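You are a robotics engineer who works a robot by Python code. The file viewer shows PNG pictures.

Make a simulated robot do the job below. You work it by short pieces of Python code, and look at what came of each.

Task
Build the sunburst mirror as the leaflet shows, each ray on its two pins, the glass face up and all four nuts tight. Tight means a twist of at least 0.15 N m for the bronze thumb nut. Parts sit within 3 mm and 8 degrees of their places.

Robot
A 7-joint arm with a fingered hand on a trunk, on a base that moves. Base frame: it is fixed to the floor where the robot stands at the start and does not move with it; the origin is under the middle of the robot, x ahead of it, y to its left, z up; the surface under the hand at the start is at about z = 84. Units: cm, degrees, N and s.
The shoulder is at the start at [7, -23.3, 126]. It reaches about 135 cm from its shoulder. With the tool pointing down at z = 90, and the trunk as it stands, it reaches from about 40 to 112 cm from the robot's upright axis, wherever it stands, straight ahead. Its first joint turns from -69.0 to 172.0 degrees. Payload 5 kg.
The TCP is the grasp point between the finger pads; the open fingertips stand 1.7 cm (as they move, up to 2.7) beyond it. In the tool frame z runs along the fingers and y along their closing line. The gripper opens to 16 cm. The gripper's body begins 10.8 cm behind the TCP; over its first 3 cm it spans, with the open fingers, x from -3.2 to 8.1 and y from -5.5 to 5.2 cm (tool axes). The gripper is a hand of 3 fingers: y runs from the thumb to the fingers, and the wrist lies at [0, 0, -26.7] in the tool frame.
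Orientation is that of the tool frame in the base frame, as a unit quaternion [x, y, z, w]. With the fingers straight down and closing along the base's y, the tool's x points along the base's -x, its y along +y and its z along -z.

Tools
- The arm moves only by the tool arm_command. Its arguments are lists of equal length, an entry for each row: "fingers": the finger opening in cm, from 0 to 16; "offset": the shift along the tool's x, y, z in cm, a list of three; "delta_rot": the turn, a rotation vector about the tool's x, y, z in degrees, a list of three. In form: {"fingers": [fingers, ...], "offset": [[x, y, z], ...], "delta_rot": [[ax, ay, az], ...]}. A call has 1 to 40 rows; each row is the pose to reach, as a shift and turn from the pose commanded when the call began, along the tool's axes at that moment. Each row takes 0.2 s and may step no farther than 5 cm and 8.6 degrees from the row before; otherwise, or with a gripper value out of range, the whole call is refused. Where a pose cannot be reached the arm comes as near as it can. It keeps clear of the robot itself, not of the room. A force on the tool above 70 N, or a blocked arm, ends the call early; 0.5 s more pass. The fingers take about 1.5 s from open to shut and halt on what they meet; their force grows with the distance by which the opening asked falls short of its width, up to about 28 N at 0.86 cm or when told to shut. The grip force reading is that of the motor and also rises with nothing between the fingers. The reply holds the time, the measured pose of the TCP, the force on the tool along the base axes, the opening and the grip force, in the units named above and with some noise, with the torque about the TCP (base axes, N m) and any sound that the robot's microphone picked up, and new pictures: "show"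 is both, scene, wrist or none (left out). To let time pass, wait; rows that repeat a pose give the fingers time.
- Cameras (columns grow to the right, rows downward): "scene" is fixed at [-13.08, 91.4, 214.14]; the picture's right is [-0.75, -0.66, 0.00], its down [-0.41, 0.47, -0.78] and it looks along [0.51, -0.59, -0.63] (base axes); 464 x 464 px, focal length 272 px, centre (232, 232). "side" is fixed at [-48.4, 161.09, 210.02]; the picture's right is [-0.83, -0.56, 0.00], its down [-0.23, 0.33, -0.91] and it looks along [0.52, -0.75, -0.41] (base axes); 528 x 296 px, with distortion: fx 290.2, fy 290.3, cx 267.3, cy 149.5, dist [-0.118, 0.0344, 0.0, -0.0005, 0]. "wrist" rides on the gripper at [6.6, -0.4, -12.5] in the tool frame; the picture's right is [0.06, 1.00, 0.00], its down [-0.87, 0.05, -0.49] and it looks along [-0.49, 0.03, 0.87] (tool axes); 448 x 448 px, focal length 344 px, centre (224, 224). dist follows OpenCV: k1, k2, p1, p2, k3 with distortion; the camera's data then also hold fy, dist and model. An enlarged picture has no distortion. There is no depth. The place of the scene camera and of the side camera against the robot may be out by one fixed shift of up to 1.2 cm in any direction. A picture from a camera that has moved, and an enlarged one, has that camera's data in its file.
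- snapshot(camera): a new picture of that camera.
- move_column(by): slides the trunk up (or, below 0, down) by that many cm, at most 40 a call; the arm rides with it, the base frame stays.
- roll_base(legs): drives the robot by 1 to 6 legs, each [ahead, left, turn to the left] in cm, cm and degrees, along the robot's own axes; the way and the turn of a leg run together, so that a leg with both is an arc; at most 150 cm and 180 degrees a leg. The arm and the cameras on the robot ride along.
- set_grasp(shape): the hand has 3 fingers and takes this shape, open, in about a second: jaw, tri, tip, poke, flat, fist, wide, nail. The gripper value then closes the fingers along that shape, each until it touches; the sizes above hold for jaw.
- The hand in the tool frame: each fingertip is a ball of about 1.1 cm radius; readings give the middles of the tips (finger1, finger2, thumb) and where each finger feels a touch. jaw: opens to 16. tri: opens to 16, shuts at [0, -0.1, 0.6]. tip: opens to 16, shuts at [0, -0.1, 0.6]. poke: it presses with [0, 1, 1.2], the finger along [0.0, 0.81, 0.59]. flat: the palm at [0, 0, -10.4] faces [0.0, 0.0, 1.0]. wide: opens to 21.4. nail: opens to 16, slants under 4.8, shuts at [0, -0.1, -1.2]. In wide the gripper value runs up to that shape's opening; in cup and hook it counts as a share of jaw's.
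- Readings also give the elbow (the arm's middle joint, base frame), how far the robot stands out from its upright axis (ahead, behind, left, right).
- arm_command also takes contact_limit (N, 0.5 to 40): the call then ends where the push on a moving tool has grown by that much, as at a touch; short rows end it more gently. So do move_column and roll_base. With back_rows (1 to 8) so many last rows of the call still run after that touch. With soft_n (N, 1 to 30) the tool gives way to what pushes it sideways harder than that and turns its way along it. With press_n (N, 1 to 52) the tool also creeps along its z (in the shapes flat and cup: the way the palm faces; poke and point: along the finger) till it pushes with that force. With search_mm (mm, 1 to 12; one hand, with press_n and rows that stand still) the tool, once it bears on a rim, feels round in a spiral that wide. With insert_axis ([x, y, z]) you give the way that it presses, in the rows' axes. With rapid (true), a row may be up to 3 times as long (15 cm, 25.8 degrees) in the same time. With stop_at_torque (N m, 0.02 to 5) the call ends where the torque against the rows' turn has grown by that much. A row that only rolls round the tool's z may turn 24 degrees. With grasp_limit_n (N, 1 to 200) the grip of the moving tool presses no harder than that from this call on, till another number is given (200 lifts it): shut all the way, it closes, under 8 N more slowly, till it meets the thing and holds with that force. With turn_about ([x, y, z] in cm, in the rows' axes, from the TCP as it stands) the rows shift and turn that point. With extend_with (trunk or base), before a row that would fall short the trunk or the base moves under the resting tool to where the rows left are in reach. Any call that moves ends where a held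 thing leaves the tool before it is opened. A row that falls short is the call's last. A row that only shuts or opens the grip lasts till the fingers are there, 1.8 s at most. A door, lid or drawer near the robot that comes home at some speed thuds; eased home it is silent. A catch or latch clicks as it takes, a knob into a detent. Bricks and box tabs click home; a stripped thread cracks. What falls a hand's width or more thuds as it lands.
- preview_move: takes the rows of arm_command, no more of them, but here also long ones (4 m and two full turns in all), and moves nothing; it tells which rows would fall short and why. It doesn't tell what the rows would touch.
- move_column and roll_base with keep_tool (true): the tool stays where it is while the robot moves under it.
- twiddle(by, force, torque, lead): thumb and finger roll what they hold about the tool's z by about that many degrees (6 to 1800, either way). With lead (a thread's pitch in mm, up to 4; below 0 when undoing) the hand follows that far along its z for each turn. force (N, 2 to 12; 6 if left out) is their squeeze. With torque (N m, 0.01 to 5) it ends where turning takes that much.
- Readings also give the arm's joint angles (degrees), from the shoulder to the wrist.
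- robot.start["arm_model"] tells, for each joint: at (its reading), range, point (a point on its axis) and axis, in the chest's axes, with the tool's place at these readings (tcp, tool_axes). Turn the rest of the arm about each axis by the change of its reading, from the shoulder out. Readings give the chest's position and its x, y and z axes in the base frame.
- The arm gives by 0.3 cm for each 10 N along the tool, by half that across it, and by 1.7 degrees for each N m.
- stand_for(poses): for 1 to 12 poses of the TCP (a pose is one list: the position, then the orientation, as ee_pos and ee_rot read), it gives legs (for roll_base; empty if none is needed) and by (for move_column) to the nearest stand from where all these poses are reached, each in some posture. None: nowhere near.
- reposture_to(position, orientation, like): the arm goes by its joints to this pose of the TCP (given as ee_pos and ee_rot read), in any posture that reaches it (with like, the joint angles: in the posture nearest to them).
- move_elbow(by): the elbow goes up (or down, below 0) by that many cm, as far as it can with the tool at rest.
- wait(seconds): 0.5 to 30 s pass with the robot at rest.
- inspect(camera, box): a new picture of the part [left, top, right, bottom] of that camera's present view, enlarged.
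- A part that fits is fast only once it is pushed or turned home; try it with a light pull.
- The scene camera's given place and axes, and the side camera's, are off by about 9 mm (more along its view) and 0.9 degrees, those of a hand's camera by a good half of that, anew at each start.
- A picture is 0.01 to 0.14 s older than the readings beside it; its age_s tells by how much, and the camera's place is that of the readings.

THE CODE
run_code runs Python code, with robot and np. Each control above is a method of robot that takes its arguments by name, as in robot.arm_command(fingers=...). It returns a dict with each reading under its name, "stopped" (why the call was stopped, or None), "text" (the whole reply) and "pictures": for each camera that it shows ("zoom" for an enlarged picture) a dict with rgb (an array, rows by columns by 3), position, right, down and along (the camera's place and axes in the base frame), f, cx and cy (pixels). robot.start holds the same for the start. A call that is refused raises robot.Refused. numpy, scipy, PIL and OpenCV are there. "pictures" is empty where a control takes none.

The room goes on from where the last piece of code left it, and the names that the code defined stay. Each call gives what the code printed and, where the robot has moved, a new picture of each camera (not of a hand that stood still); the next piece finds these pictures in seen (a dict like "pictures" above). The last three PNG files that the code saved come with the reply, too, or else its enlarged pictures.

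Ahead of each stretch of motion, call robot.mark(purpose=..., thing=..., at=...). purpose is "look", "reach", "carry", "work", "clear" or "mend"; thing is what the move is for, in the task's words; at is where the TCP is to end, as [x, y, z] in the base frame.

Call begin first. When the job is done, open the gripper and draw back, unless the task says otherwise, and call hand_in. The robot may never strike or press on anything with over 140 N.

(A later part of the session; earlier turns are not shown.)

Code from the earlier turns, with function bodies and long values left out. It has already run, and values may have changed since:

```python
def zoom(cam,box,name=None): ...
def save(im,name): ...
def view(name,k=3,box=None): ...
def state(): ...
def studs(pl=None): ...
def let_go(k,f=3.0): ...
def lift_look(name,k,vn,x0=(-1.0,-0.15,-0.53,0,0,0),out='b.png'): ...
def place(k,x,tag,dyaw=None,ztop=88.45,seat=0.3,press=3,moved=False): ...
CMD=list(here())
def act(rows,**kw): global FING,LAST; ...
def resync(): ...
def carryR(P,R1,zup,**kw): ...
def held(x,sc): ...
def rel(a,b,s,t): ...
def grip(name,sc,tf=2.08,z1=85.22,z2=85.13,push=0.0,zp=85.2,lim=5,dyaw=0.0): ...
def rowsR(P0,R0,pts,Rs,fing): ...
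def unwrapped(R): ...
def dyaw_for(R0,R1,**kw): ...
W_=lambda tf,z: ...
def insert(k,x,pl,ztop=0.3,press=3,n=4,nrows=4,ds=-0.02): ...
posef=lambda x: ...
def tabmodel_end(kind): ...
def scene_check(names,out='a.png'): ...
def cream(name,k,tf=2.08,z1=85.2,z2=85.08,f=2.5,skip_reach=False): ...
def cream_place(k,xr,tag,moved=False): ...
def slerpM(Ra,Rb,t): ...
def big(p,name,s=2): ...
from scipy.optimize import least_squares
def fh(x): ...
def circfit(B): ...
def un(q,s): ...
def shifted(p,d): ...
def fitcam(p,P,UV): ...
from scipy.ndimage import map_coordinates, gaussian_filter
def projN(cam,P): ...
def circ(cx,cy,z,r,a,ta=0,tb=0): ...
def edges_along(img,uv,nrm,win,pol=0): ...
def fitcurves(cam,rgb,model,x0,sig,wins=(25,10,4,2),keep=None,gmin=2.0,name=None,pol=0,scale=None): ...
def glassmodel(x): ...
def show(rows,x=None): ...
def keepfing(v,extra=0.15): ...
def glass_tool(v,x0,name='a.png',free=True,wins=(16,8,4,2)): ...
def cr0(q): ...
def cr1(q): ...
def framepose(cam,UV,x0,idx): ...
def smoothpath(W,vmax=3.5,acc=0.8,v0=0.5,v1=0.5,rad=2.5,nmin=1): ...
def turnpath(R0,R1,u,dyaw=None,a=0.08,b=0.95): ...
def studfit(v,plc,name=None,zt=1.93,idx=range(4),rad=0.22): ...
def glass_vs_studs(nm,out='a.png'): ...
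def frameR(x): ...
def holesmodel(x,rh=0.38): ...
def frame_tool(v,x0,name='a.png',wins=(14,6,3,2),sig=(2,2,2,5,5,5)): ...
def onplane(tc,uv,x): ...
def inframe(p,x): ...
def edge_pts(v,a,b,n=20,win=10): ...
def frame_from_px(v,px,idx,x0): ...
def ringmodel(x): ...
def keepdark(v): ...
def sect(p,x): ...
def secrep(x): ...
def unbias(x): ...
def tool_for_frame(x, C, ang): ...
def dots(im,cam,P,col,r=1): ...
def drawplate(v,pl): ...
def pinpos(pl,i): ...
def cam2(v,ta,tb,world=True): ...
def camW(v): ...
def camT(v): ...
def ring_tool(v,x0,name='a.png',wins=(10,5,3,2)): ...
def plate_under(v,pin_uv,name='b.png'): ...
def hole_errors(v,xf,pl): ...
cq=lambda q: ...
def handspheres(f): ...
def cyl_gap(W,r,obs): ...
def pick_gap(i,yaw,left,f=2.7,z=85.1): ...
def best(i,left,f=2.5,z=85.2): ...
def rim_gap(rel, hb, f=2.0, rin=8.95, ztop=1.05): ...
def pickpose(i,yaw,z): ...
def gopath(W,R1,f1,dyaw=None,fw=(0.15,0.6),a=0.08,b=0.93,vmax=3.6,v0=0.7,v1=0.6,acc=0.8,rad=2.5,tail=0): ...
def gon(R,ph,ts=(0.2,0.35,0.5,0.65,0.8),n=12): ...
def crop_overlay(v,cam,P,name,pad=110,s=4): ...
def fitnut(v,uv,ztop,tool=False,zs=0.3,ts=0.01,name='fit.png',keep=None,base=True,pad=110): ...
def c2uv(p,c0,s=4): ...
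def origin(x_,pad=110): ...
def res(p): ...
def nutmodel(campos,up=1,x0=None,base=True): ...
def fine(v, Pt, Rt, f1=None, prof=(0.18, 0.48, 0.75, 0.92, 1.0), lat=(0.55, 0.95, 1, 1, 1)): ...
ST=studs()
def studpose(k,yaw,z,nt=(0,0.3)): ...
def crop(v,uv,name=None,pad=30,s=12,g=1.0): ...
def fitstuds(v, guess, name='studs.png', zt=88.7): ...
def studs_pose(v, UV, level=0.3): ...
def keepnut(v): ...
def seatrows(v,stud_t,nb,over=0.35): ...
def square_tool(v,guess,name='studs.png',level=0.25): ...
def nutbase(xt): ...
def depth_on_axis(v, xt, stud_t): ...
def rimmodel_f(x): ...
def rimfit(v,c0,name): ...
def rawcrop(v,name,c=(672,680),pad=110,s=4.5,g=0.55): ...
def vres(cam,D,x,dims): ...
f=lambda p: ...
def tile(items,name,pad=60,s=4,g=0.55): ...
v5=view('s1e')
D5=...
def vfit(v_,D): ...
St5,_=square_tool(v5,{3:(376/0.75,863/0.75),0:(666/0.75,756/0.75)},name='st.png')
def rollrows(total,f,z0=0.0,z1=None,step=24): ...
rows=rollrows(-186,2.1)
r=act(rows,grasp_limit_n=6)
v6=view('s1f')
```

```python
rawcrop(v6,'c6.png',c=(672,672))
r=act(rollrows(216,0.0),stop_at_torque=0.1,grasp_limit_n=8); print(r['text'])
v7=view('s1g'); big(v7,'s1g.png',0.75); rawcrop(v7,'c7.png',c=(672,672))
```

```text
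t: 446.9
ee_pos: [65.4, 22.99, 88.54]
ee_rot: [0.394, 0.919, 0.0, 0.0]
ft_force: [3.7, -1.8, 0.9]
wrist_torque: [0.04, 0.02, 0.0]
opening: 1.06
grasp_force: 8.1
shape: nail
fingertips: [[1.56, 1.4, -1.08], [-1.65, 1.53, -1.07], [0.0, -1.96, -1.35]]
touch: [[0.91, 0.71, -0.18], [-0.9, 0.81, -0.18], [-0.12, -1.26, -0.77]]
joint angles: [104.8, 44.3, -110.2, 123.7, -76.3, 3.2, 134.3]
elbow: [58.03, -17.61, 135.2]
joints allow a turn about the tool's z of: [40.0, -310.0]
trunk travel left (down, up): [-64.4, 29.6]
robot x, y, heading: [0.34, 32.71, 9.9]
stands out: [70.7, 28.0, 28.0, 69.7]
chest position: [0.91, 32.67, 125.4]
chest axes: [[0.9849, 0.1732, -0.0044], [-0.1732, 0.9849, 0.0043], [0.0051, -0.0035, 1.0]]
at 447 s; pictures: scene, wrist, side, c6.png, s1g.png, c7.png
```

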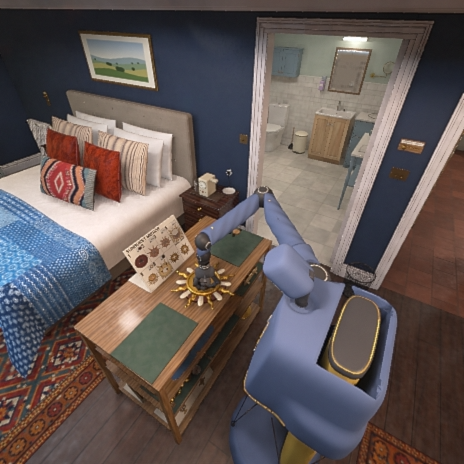

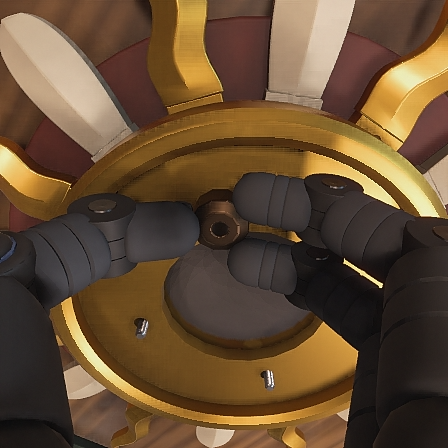

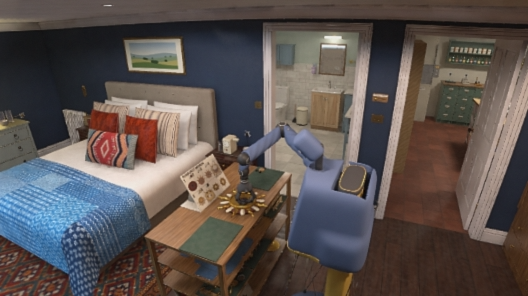

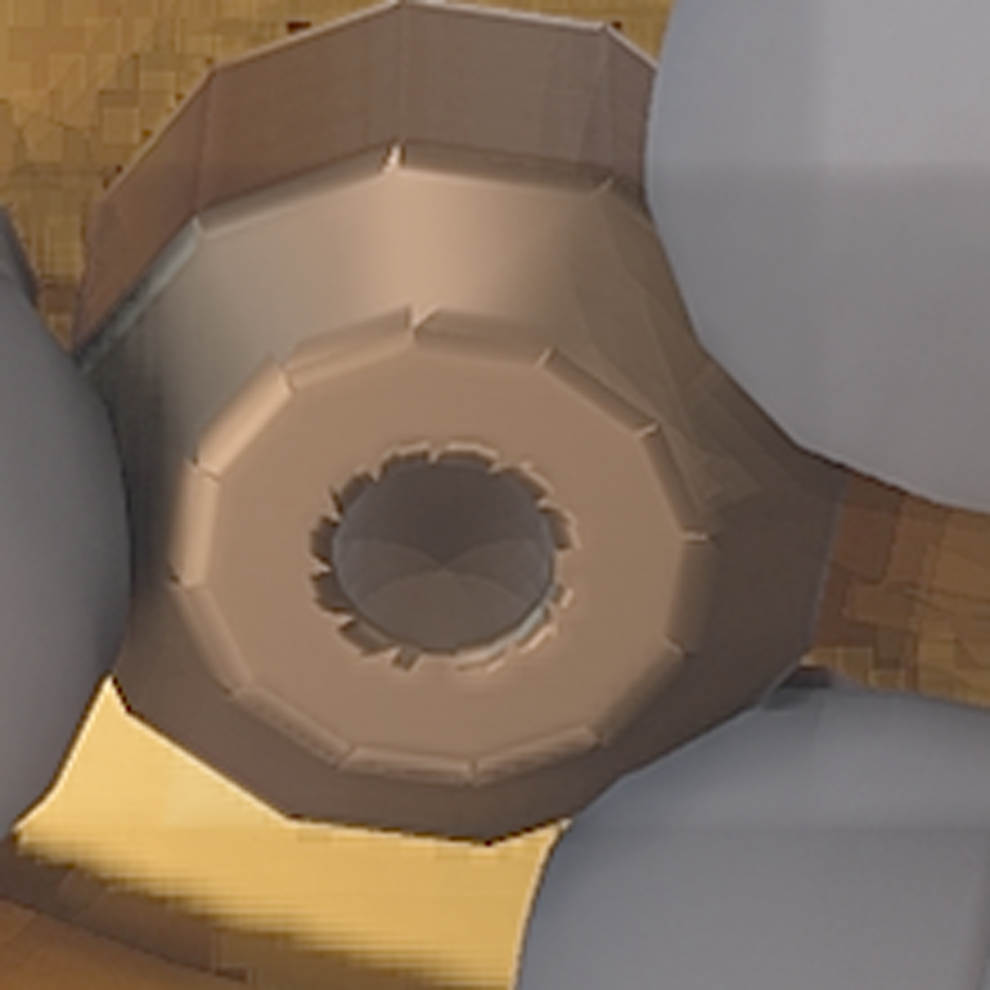

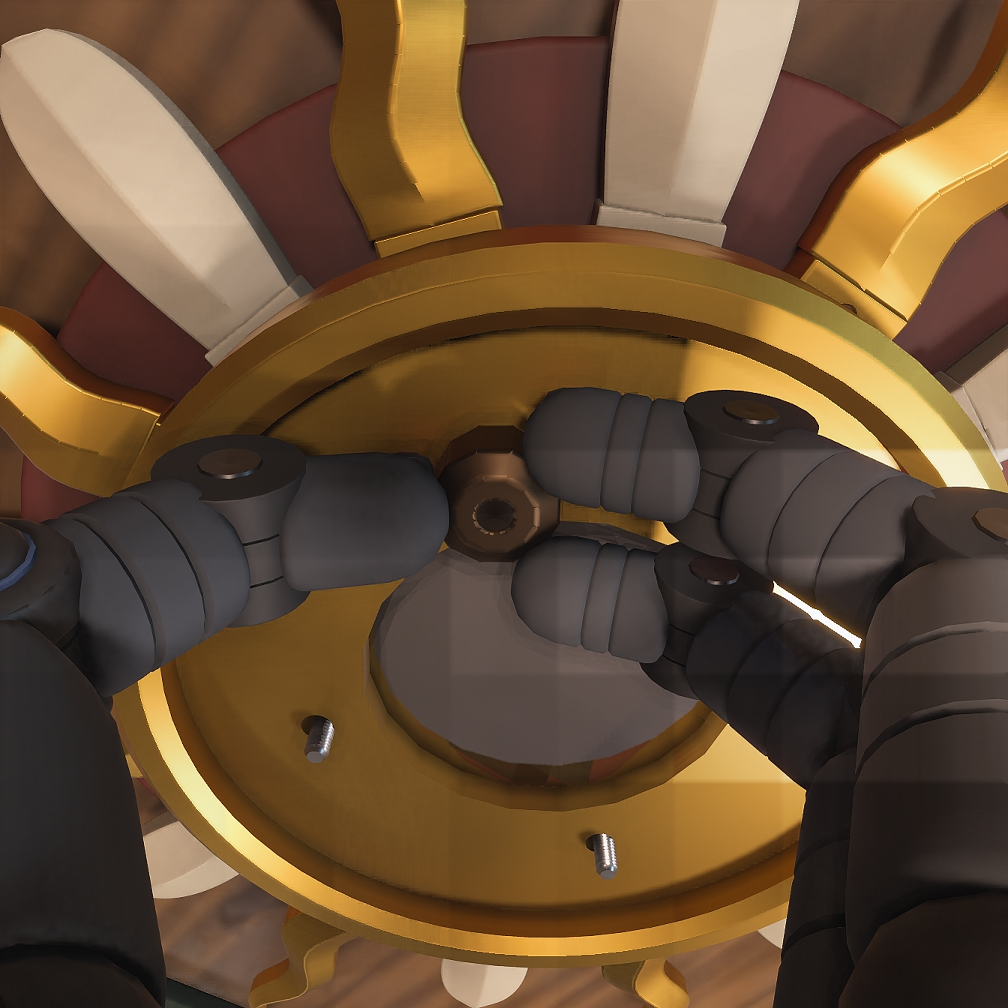

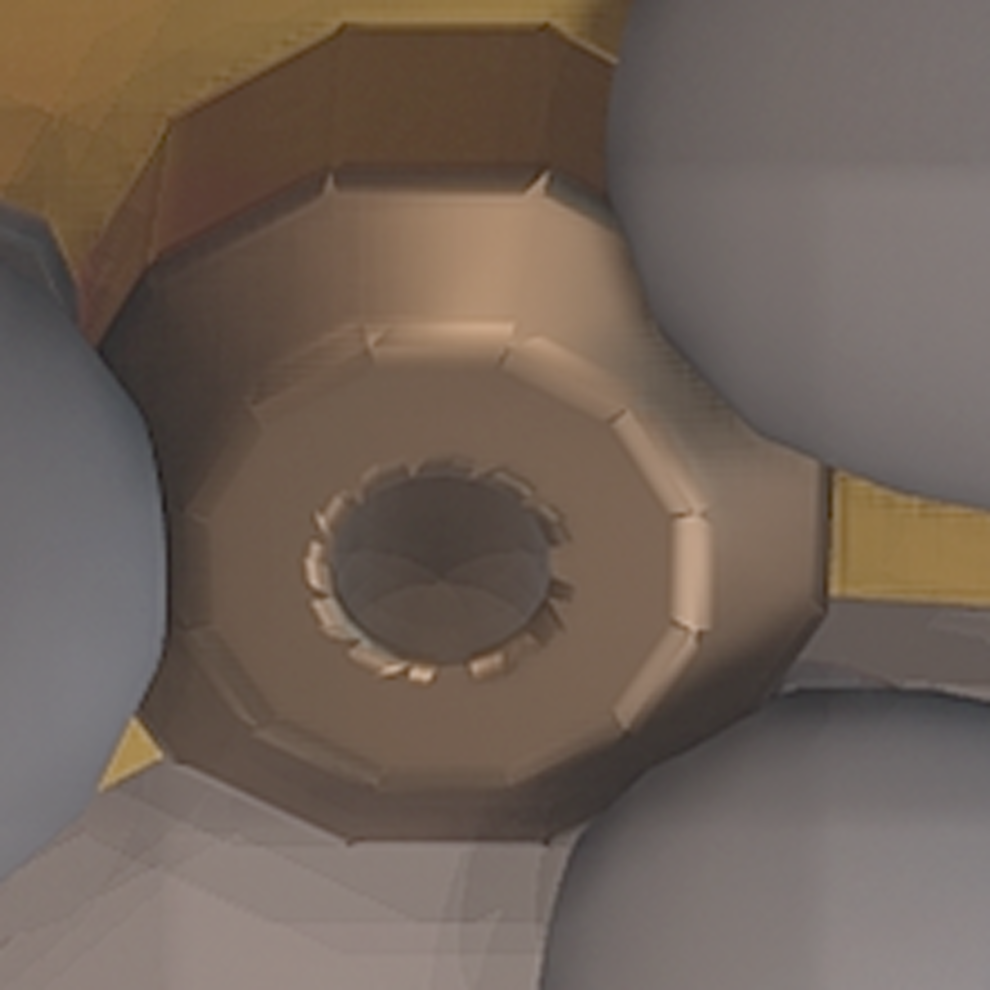

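```python
def backrows(total,dz=0.0,lift=0.25,fo=2.1,dxy=(0,0)):
    n=int(np.ceil((total-16)/24-1e-9)); a=[0,8]+list(8+np.linspace(0,total-16,n+1)[1:])+[total,total]
    off=[[0,0,0]]+[[0,0,-lift]]*(n+1)+[[dxy[0],dxy[1],dz]]*2
    return dict(fingers=[fo]*(len(a)-1)+[0.0],offset=off,delta_rot=[[0,0,-float(b)] for b in a])
def brief(r): print('t',r['t'],'stop',r['stopped'],'F',r['ft_force'],'T',r['wrist_torque'],'open',r['opening'],'gf',r['grasp_force'],'z',r['ee_pos'][2],'j7',r['joint angles'][6],'touch',r.get('touch'),{k:r[k] for k in r if 'sound' in k})
def stroke(total=216,dz=0.0,lim=7,tq=0.1,back=None,**kw):
    r=act(backrows(back or total,dz,**kw),grasp_limit_n=lim); brief(r)
    if r['stopped']: return r
    r=act(rollrows(total,0.0),stop_at_torque=tq); brief(r); return r
def nutcrop(pad=37,s=2):
    p=zoom('wrist',[222-pad,220-pad,222+pad,220+pad]); return (255*(p['rgb']/255.)**0.55).astype(np.uint8)
ims=[]
for k in range(3):
    r=stroke(dz=0.03); ims.append(nutcrop())
    if r['stopped']: break
save(np.hstack(ims),'seq.png')
v8=view('s1h'); big(v8,'s1h.png',0.75); rawcrop(v8,'c8.png',c=(672,672))
```

```text
t 451.8 stop None F [0.0, -1.3, 1.0] T [-0.04, -0.05, 0.02] open 1.15 gf 5.3 z 88.51 j7 -80.8 touch [[0.88, 0.83, -0.32], [-0.85, 0.68, -0.34], [0.06, -1.11, -0.94]] {}
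t 454.3 stop None F [3.6, -1.5, 1.8] T [0.04, 0.01, 0.01] open 1.09 gf 6.9 z 88.62 j7 134.2 touch [[0.84, 0.86, -0.26], [-0.9, 0.78, -0.24], [0.12, -1.16, -0.8]] {}
t 459.4 stop None F [-0.5, -0.6, 0.0] T [0.01, 0.01, 0.01] open 1.28 gf 4.9 z 88.53 j7 -80.5 touch [[0.89, 0.92, -0.53], [-0.89, 0.83, -0.53], [0.15, -1.29, -0.84]] {}
t 461.9 stop None F [4.4, -0.9, 2.7] T [0.04, 0.02, 0.02] open 1.18 gf 7.3 z 88.48 j7 134.6 touch [[0.95, 0.8, -0.28], [-0.9, 0.76, -0.24], [0.17, -1.26, -0.74]] {}
t 467.4 stop None F [-0.3, 0.4, 1.4] T [-0.01, 0.03, 0.0] open 1.26 gf 4.6 z 88.52 j7 -80.2 touch [[0.89, 0.75, -0.25], [-0.83, 0.79, -0.51], [-0.02, -1.13, -0.87]] {}
t 469.9 stop None F [1.1, -3.0, 5.1] T [-0.02, 0.03, 0.01] open 1.23 gf 7.5 z 88.56 j7 134.3 touch [[0.9, 0.71, -0.21], [-0.95, 0.84, -0.21], [-0.11, -1.21, -0.6]] {}
at 470 s; pictures: scene, wrist, side, seq.png, s1h.png, c8.png
```

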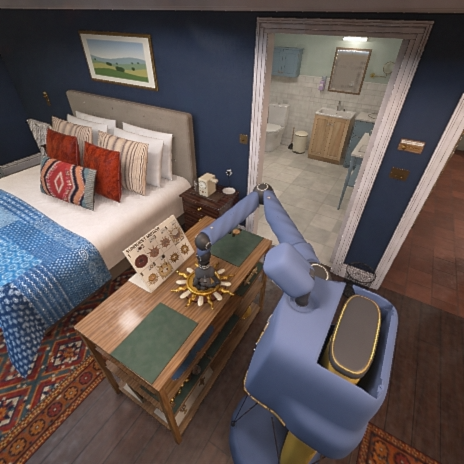

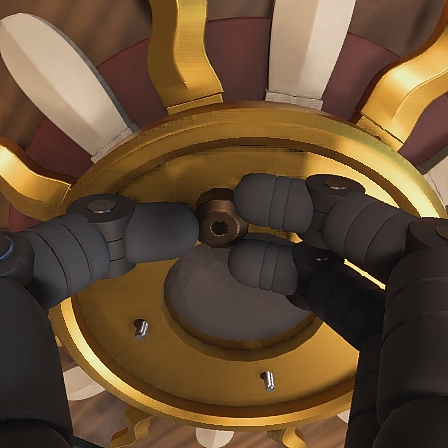

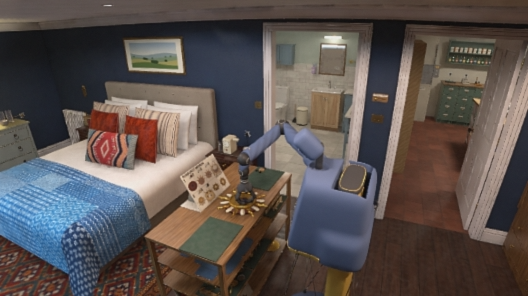

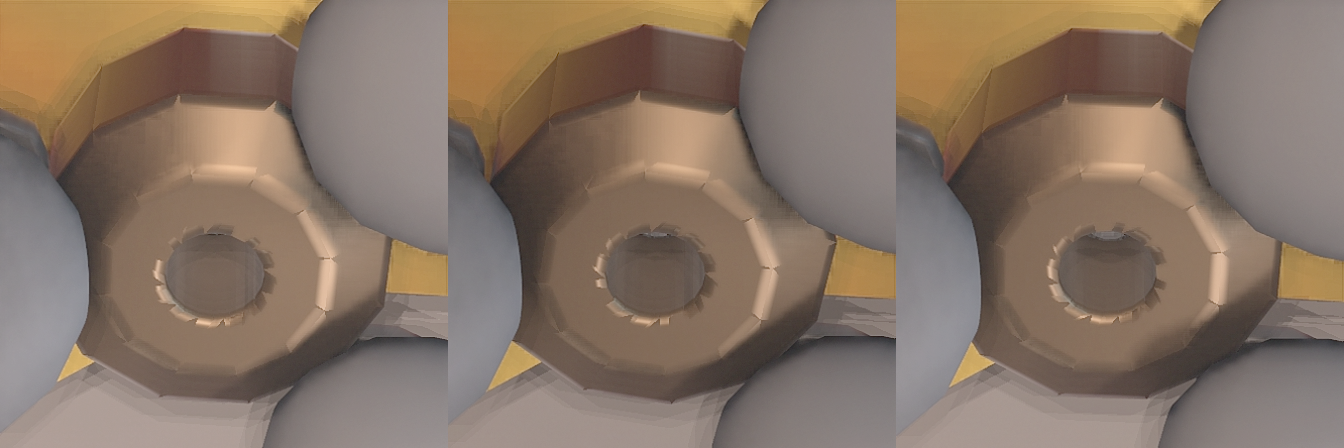

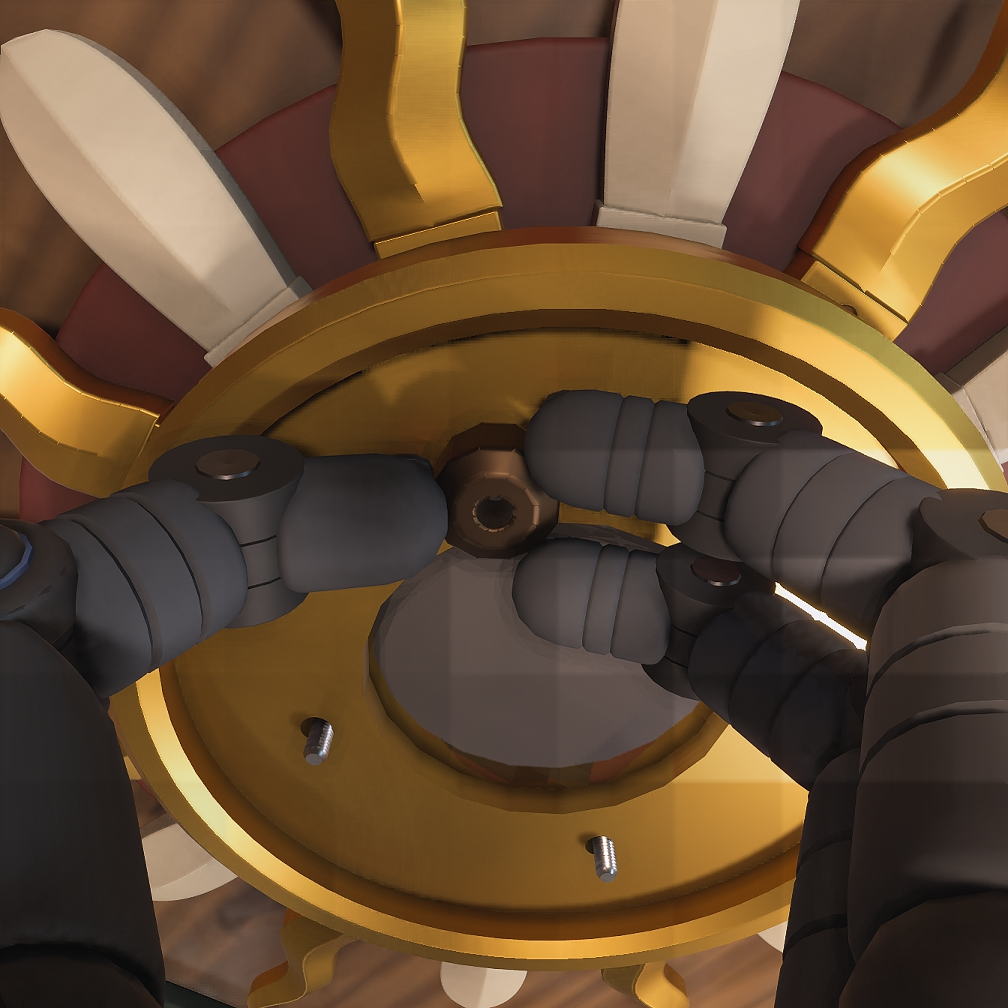

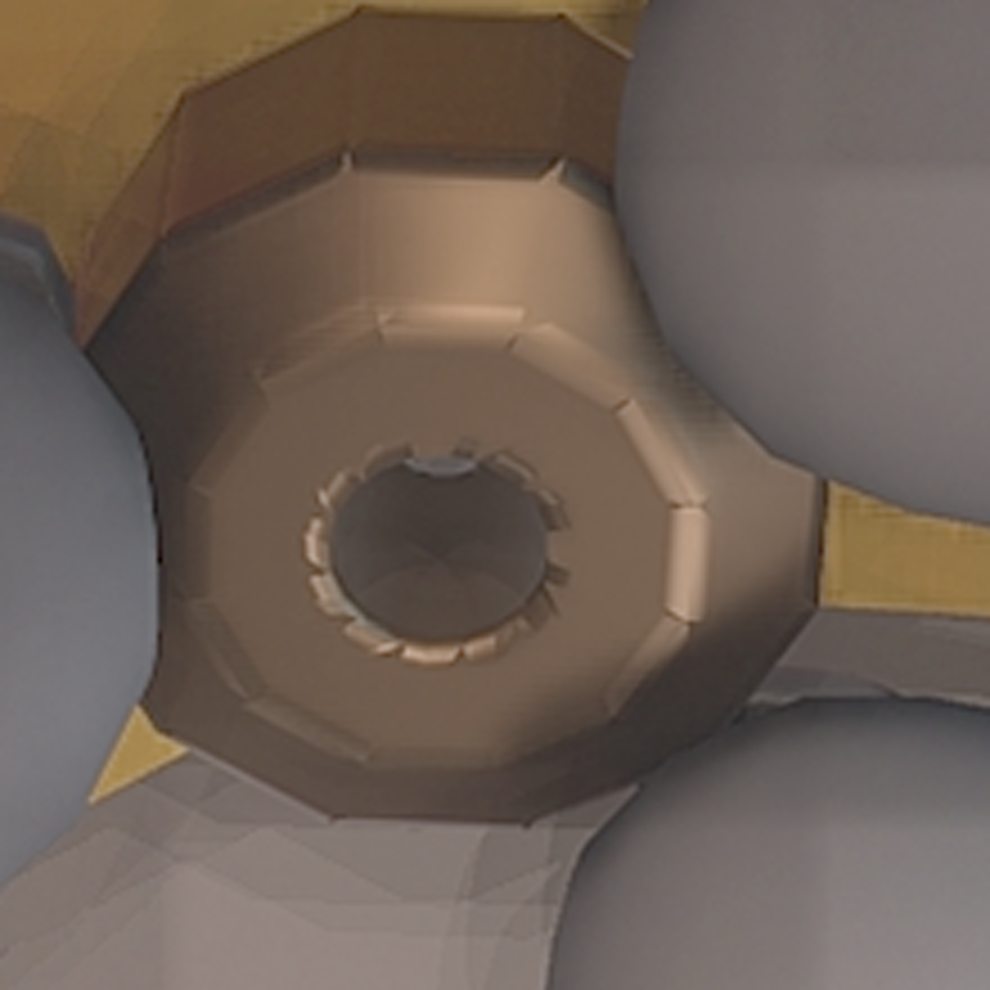

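```python
ims=[]
for k in range(2):
    r=stroke(dz=0.03); ims.append(nutcrop())
    if r['stopped']: break
print(r['text'])
save(np.hstack(ims),'seq.png')
v9=view('s1i'); big(v9,'s1i.png',0.75); rawcrop(v9,'c9.png',c=(672,672))
```

```text
t 475.4 stop None F [-0.3, -1.6, 1.0] T [0.01, -0.01, -0.01] open 1.12 gf 3.6 z 88.48 j7 -80.4 touch [[0.94, 0.79, -0.33], [-0.91, 0.69, -0.4], [0.06, -1.24, -0.73]] {}
t 478.4 stop stopped in row 9: the torque grew by the amount asked; the commanded pose is now the measured one F [-0.8, 0.1, 0.7] T [-0.01, 0.06, 0.09] open 1.18 gf 6.9 z 88.5 j7 133.7 touch [[0.94, 0.72, -0.19], [-0.98, 0.88, -0.21], [0.25, -1.28, -0.56]] {}
t: 478.4
ee_pos: [65.28, 22.83, 88.5]
ee_rot: [0.39, 0.921, -0.003, -0.003]
ft_force: [-0.8, 0.1, 0.7]
wrist_torque: [-0.01, 0.06, 0.09]
opening: 1.18
grasp_force: 6.9
shape: nail
fingertips: [[1.48, 1.39, -1.08], [-1.54, 1.47, -1.05], [0.01, -1.96, -1.43]]
touch: [[0.94, 0.72, -0.19], [-0.98, 0.88, -0.21], [0.25, -1.28, -0.56]]
joint angles: [107.6, 43.2, -115.1, 123.5, -72.7, 3.8, 133.7]
elbow: [58.08, -16.96, 137.39]
joints allow a turn about the tool's z of: [40.0, -310.0]
trunk travel left (down, up): [-65.0, 29.0]
robot x, y, heading: [0.34, 32.71, 9.9]
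stands out: [70.7, 28.0, 28.0, 69.2]
chest position: [0.73, 32.64, 125.99]
chest axes: [[0.9849, 0.1733, -0.0041], [-0.1733, 0.9849, 0.004], [0.0047, -0.0033, 1.0]]
stopped in row 9: the torque grew by the amount asked; the commanded pose is now the measured one
at 478 s; pictures: scene, wrist, side, seq.png, s1i.png, c9.png
```

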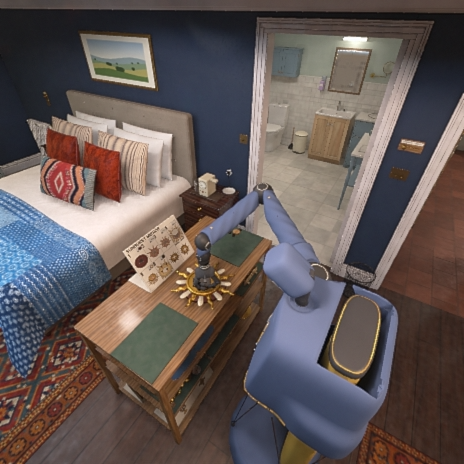

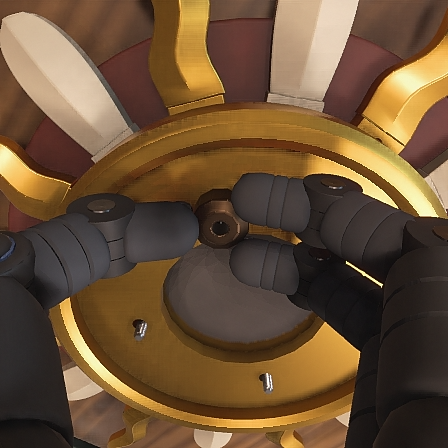

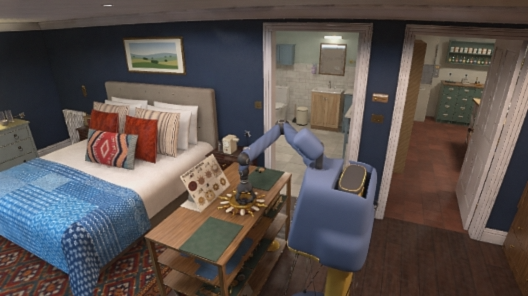

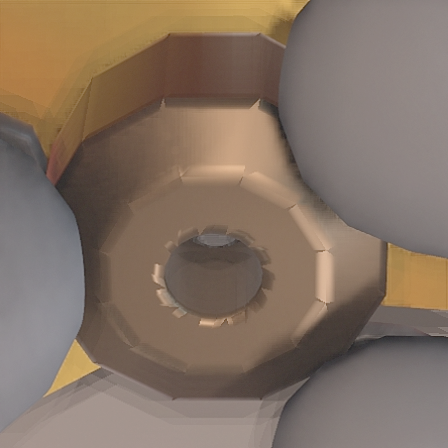

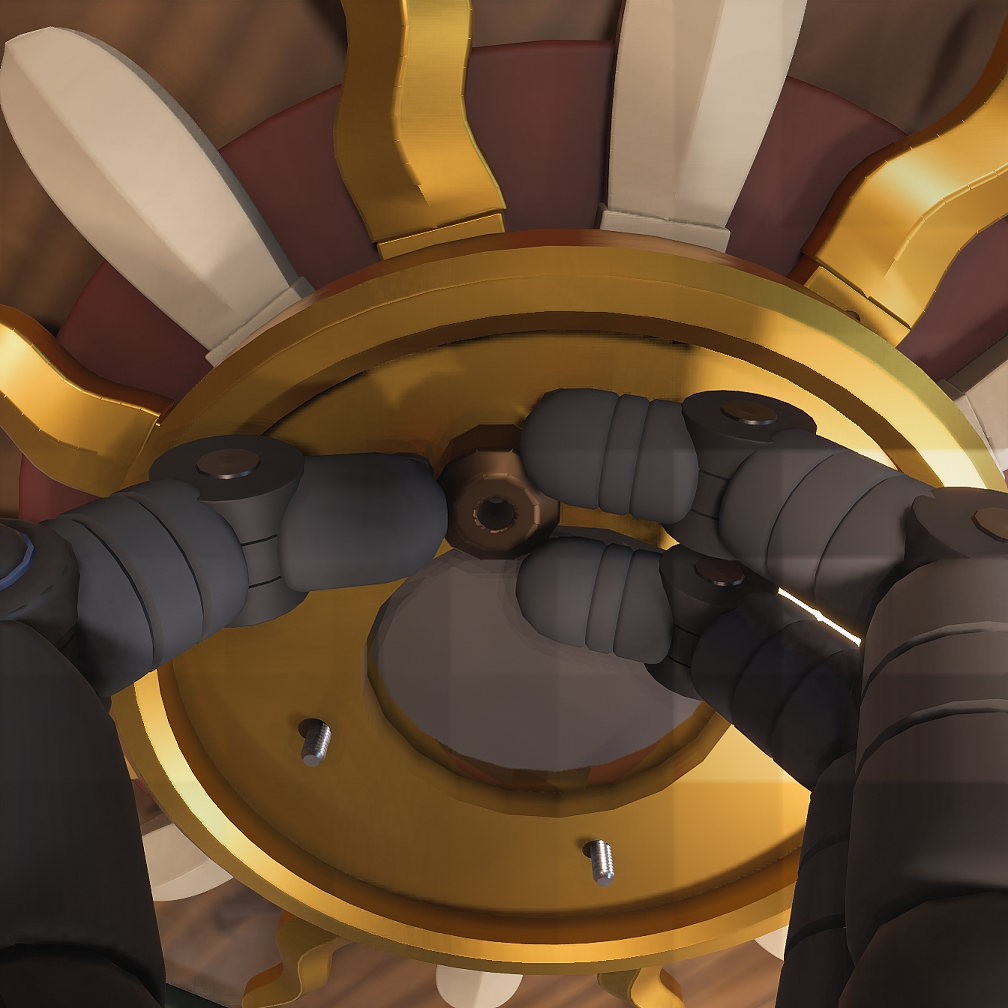

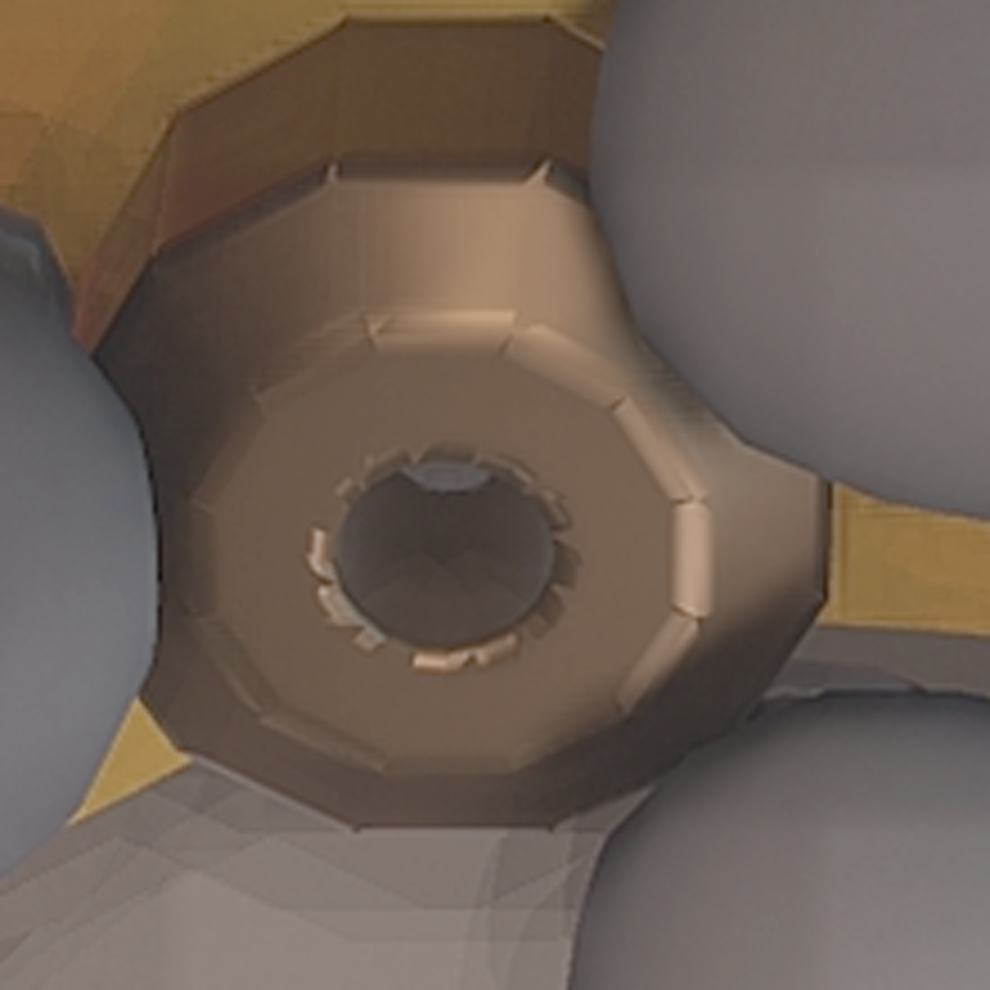

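```python
r=act(dict(fingers=[0.0]*2,offset=[[0,0,0.0],[0,0,0.0]],delta_rot=[[0,0,0]]*2),grasp_limit_n=20); brief(r)
r=act(rollrows(14,0.0,step=2),stop_at_torque=0.15); brief(r); print(r['ee_rot'])
v10=view('s1j'); rawcrop(v10,'c10.png',c=(672,672))
```

```text
t 479.0 stop None F [-1.8, -0.5, 1.3] T [0.01, 0.03, 0.07] open 1.1 gf 19.9 z 88.5 j7 133.7 touch [[0.85, 0.66, -0.25], [-0.89, 0.74, -0.17], [0.15, -1.22, -0.51]] {}
t 482.3 stop None F [-2.1, 1.7, 0.8] T [0.03, 0.04, 0.27] open 1.0 gf 20.4 z 88.54 j7 147.3 touch [[0.89, 0.61, -0.15], [-0.92, 0.79, -0.08], [0.17, -1.18, -0.49]] {}
[0.496, 0.869, -0.004, -0.002]
at 482 s; pictures: scene, wrist, side, c10.png
```

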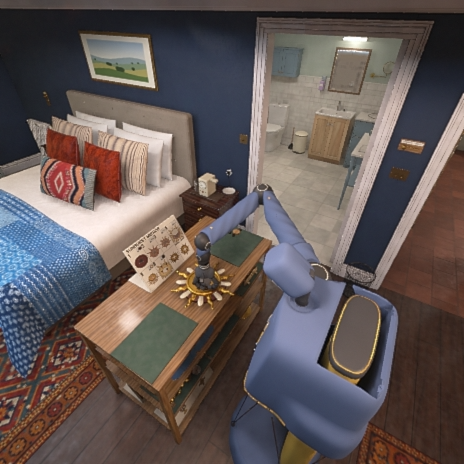

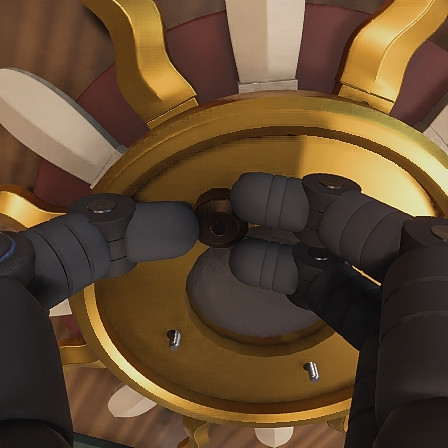

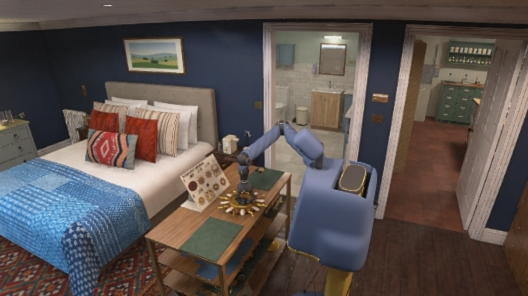

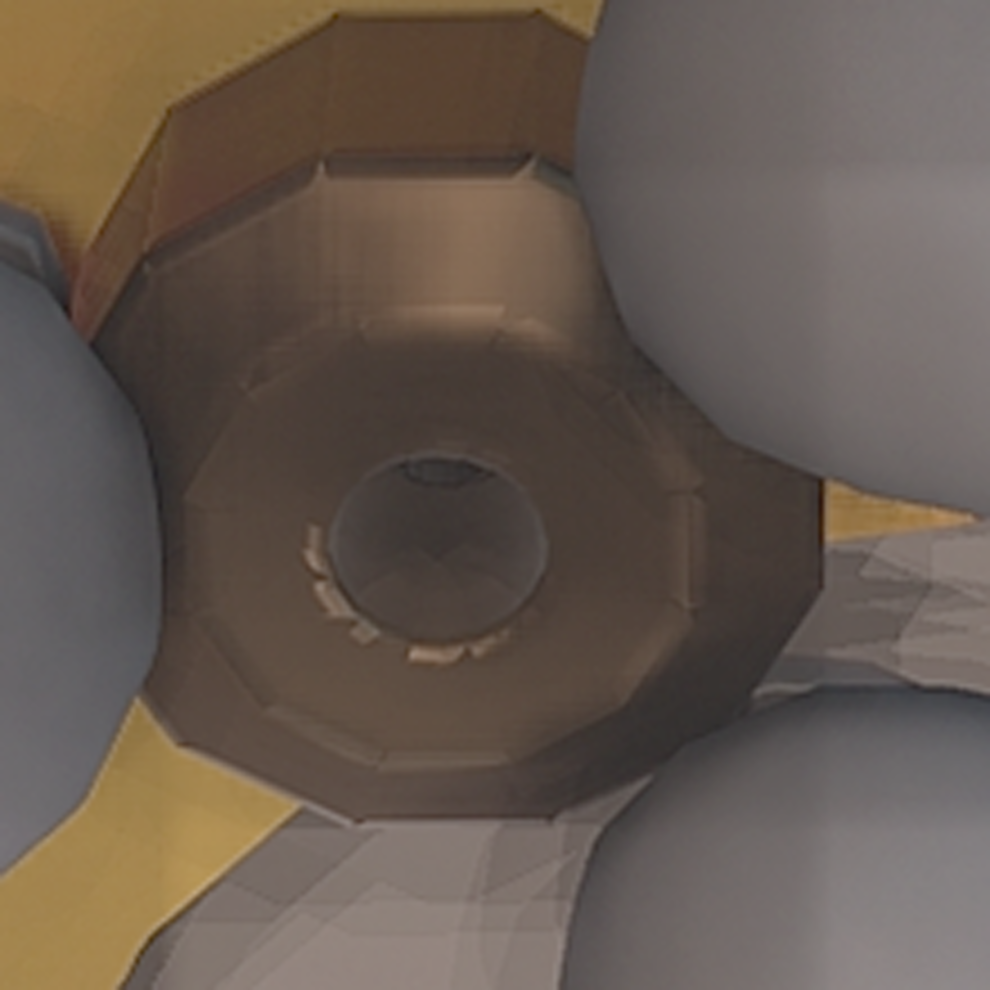

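```python
def autostuds(v,ks,name='st.png',shift=(0,0)):
    # find stud tops near where they should be, then fit the square
    cam=camW(v); img=gaussian_filter(np.sqrt(v['rgb'].astype(float)/255)*255,(0.8,0.8,0)); G={}
    a=np.radians(np.arange(0,360,15)); ring=lambda c,r_:projN(cam,np.c_[c[0]+r_*np.cos(a),c[1]+r_*np.sin(a),0*a+88.7])
    from scipy.ndimage import map_coordinates as mc
    for k in ks:
        uv0=projN(cam,np.array([[*(ST[k]+shift),88.7]]))[0]; ri=ring(ST[k]+shift,0.15)-uv0; ro=ring(ST[k]+shift,0.245)-uv0; rm=ring(ST[k]+shift,0.07)-uv0
        du,dv=np.meshgrid(np.arange(-36,37),np.arange(-36,37)); C=uv0+np.c_[du.ravel(),dv.ravel()]
        smp=lambda r_:np.stack([mc(img[...,c],[(C[:,None,1]+r_[None,:,1]),(C[:,None,0]+r_[None,:,0])],order=1,mode='nearest') for c in range(3)],-1)
        I,O,M=smp(ri),smp(ro),smp(rm); inn=np.concatenate([I,M],1); mu=inn.mean(1)
        sc=np.minimum(np.linalg.norm(O-mu[:,None],axis=2),25).mean(1)-5*inn.std(1).mean(1)-0.5*np.abs(mu[:,0]-mu[:,2])
        G[k]=tuple(C[np.argmax(sc)])
    return square_tool(v,G,name)
St,xs=autostuds(v10,[0,3],shift=np.array([-0.25,0.05])); print(St[1].round(3))
big(v10,'s1j.png',0.6)
for i,left,ys in [(4,(1,2,4),range(96,116,3)),(2,(1,2,4),range(0,24,3))]:
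    print(i,[(y,round(float(pick_gap(i,y,left,2.5,84.85)),2)) for y in ys])
state()
```

```text
fit [72.863 25.096  0.223] n 23 med 0.42 inl 15
fit [76.073 17.4    0.195] n 36 med 0.07 inl 36
square [70.811 19.47  88.428  5.471 -0.182 -0.059] res [ 0.3  0.1 -0.4 -0.1]
[-0.827 -0.863  0.042]
4 [(96, 0.02), (99, 0.15), (102, 0.28), (105, 0.41), (108, 0.37), (111, 0.24), (114, 0.1)]
2 [(0, -0.18), (3, 0.0), (6, 0.19), (9, 0.34), (12, 0.31), (15, 0.19), (18, 0.07), (21, -0.04)]
t 482.3 stop None P [65.59 22.92 88.45] yaw -59.39 tilt [-0.35 -0.27] F [-2.1, 1.7, 0.8] T [0.03, 0.04, 0.27] open 1.0 gf 20.4 q [106.7, 43.4, -113.9, 123.4, -73.7, 3.6, 147.3]
   tips [[1.53, 1.33, -1.06], [-1.54, 1.47, -1.05], [-0.08, -2.0, -1.27]] {'touch': [[0.89, 0.61, -0.15], [-0.92, 0.79, -0.08], [0.17, -1.18, -0.49]]}
at 482 s; pictures: st.png, s1j.png
```

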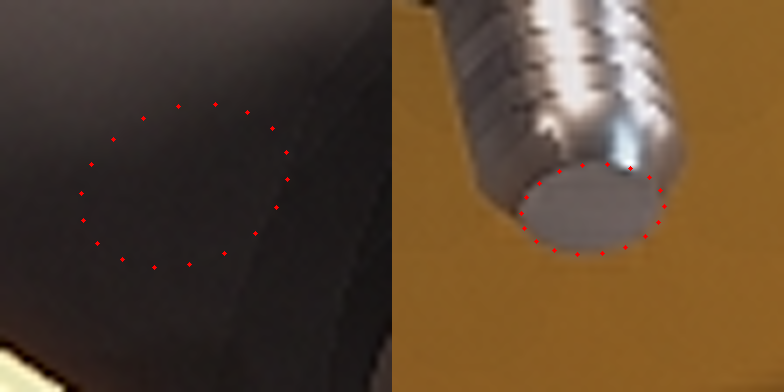

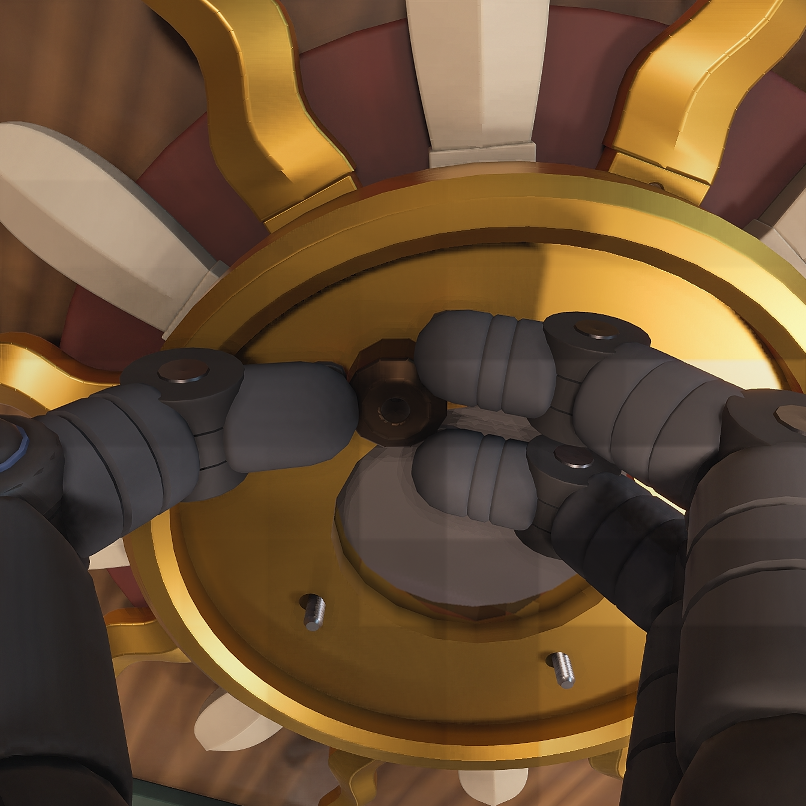

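```python
St,xs=autostuds(v10,[2,3],shift=np.array([-0.1,0.2])); print(St[1].round(3))
St,xs=autostuds(v8,[2,3],name='st2.png',shift=np.array([-0.1,0.2])); print(St[1].round(3))
f10=rimfit(v10,autostuds(v10,[2,3],shift=np.array([-0.1,0.2]))[0].mean(0)+[0.1,-0.1,0.87],'r10.png')
```

```text
fit [67.97  14.952  0.198] n 36 med 0.14 inl 34
fit [76.073 17.4    0.195] n 36 med 0.07 inl 36
square [70.819 20.205 88.668 -0.127  0.004 -0.006] res [-0.  0.  0. -0.]
[ 0.129  0.004 -0.218]
fit [67.828 14.864  0.198] n 36 med 0.15 inl 35
fit [75.959 17.35   0.197] n 36 med 0.12 inl 36
square [70.629 20.189 88.727  0.049 -0.002  0.   ] res [ 0. -0. -0.  0.]
[ 0.139 -0.019 -0.178]
fit [67.97  14.952  0.198] n 36 med 0.14 inl 34
fit [76.073 17.4    0.195] n 36 med 0.07 inl 36
square [70.819 20.205 88.668 -0.127  0.004 -0.006] res [-0.  0.  0. -0.]
fit [-4.961  2.955  0.629 -0.455 -0.021] n 174 med 0.23 inl 164
at 482 s; pictures: st2.png, st.png, r10.png
```

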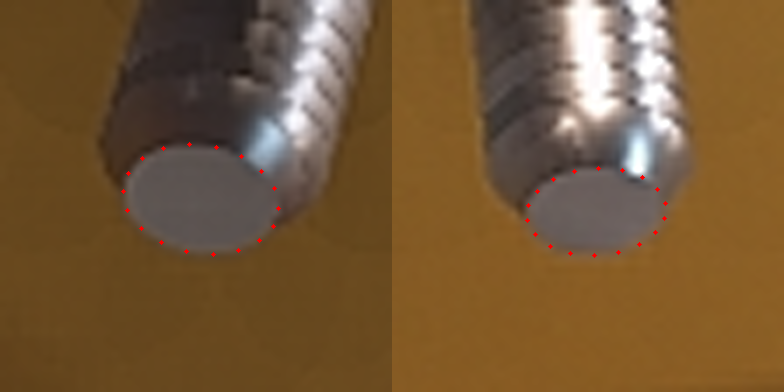

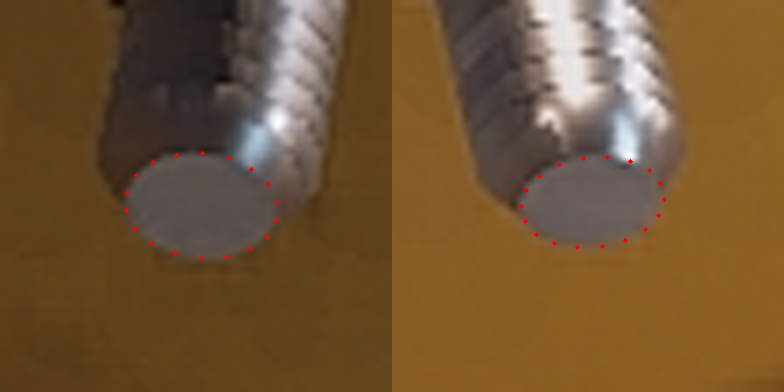

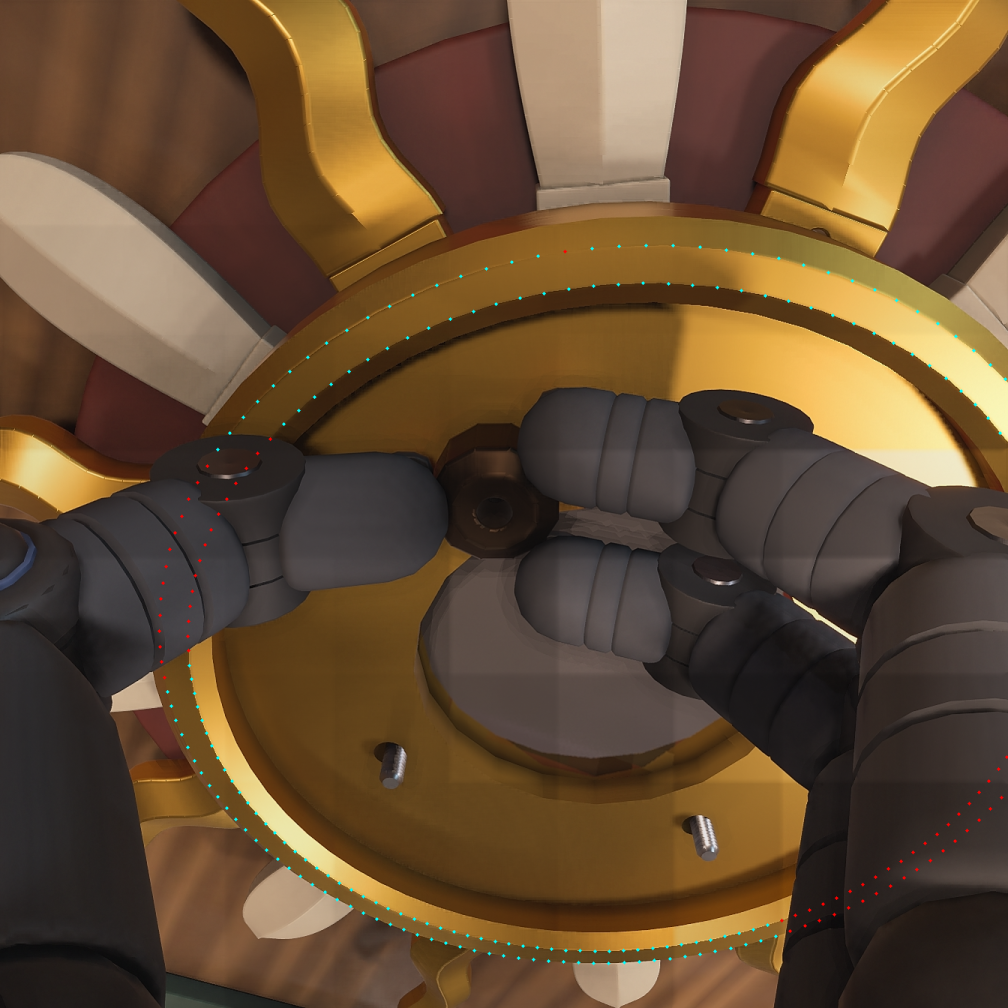

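```python
resync()
robot.mark(purpose='clear',thing='bronze thumb nut (first)',at=[65.6,22.9,92.0])
r=act(dict(fingers=[1.95],offset=[[0,0,0]],delta_rot=[[0,0,0]])); brief(r)
resync(); P0=CMD[0].copy(); Pg,R1=pickpose(2,10,88.6)
rows=gopath([P0+[0,0,5.3],np.r_[Pg[:2],93.3],Pg],R1,2.5,fw=(0.04,0.3),a=0.06,rad=2.3)
show(rows); pv=robot.preview_move(**rows); print(pv['text'])
robot.mark(purpose='reach',thing='bronze thumb nut (second)',at=[float(Pg[0]),float(Pg[1]),84.9])
if 'every row is in reach' in pv['text']:
    r=act(rows); state(); v=view('n2a'); big(v,'n2a.png',0.75)
```

```text
t 483.6 stop None F [0.0, -0.3, -0.1] T [-0.01, 0.03, -0.03] open 1.95 gf 0.1 z 88.5 j7 147.9 touch None {}
[65.47 22.83 89.09] -59.8 1.95
[65.48 22.83 90.59] -59.8 1.95
[65.74 22.32 92.72] -59.0 2.01
[67.11 19.75 93.62] -55.2 2.11
[68.79 16.57 93.64] -50.8 2.23
[70.47 13.38 93.62] -46.4 2.35
[72.15 10.2  93.59] -41.9 2.46
[73.83  7.02 93.57] -37.5 2.5
[75.52  3.84 93.54] -33.1 2.5
[77.2   0.66 93.52] -28.7 2.5
[78.88 -2.52 93.49] -24.2 2.5
[80.56 -5.7  93.47] -19.8 2.5
[82.25 -8.89 93.45] -15.4 2.5
[ 83.93 -12.07  93.42] -11.0 2.5
[ 85.61 -15.25  93.4 ] -6.5 2.5
[ 87.29 -18.43  93.37] -2.1 2.5
[ 88.97 -21.61  93.35] 2.3 2.5
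[ 90.66 -24.79  93.3 ] 6.8 2.5
[ 91.99 -27.32  92.52] 10.0 2.5
[ 92.37 -28.04  90.6 ] 10.0 2.5
[ 92.37 -28.04  89.2 ] 10.0 2.5
[ 92.37 -28.04  88.6 ] 10.0 2.5
every row is in reach
fingertips at the last pose, as now bent (base frame): [[90.2, -26.4, 89.7], [93.1, -25.8, 89.8], [92.4, -30.3, 90.0]]
t 488.4 stop None P [ 92.09 -28.13  88.75] yaw 9.48 tilt [-0.17  0.2 ] F [0.0, 0.5, 0.5] T [-0.02, 0.01, 0.01] open 2.38 gf 0.0 q [111.8, 57.8, -132.9, 65.9, -72.1, 20.0, 7.5]
   tips [[1.52, 2.36, -1.16], [-1.52, 2.21, -1.18], [-0.04, -2.47, -1.38]] {}
at 488 s; pictures: scene, wrist, side, n2a.png
```

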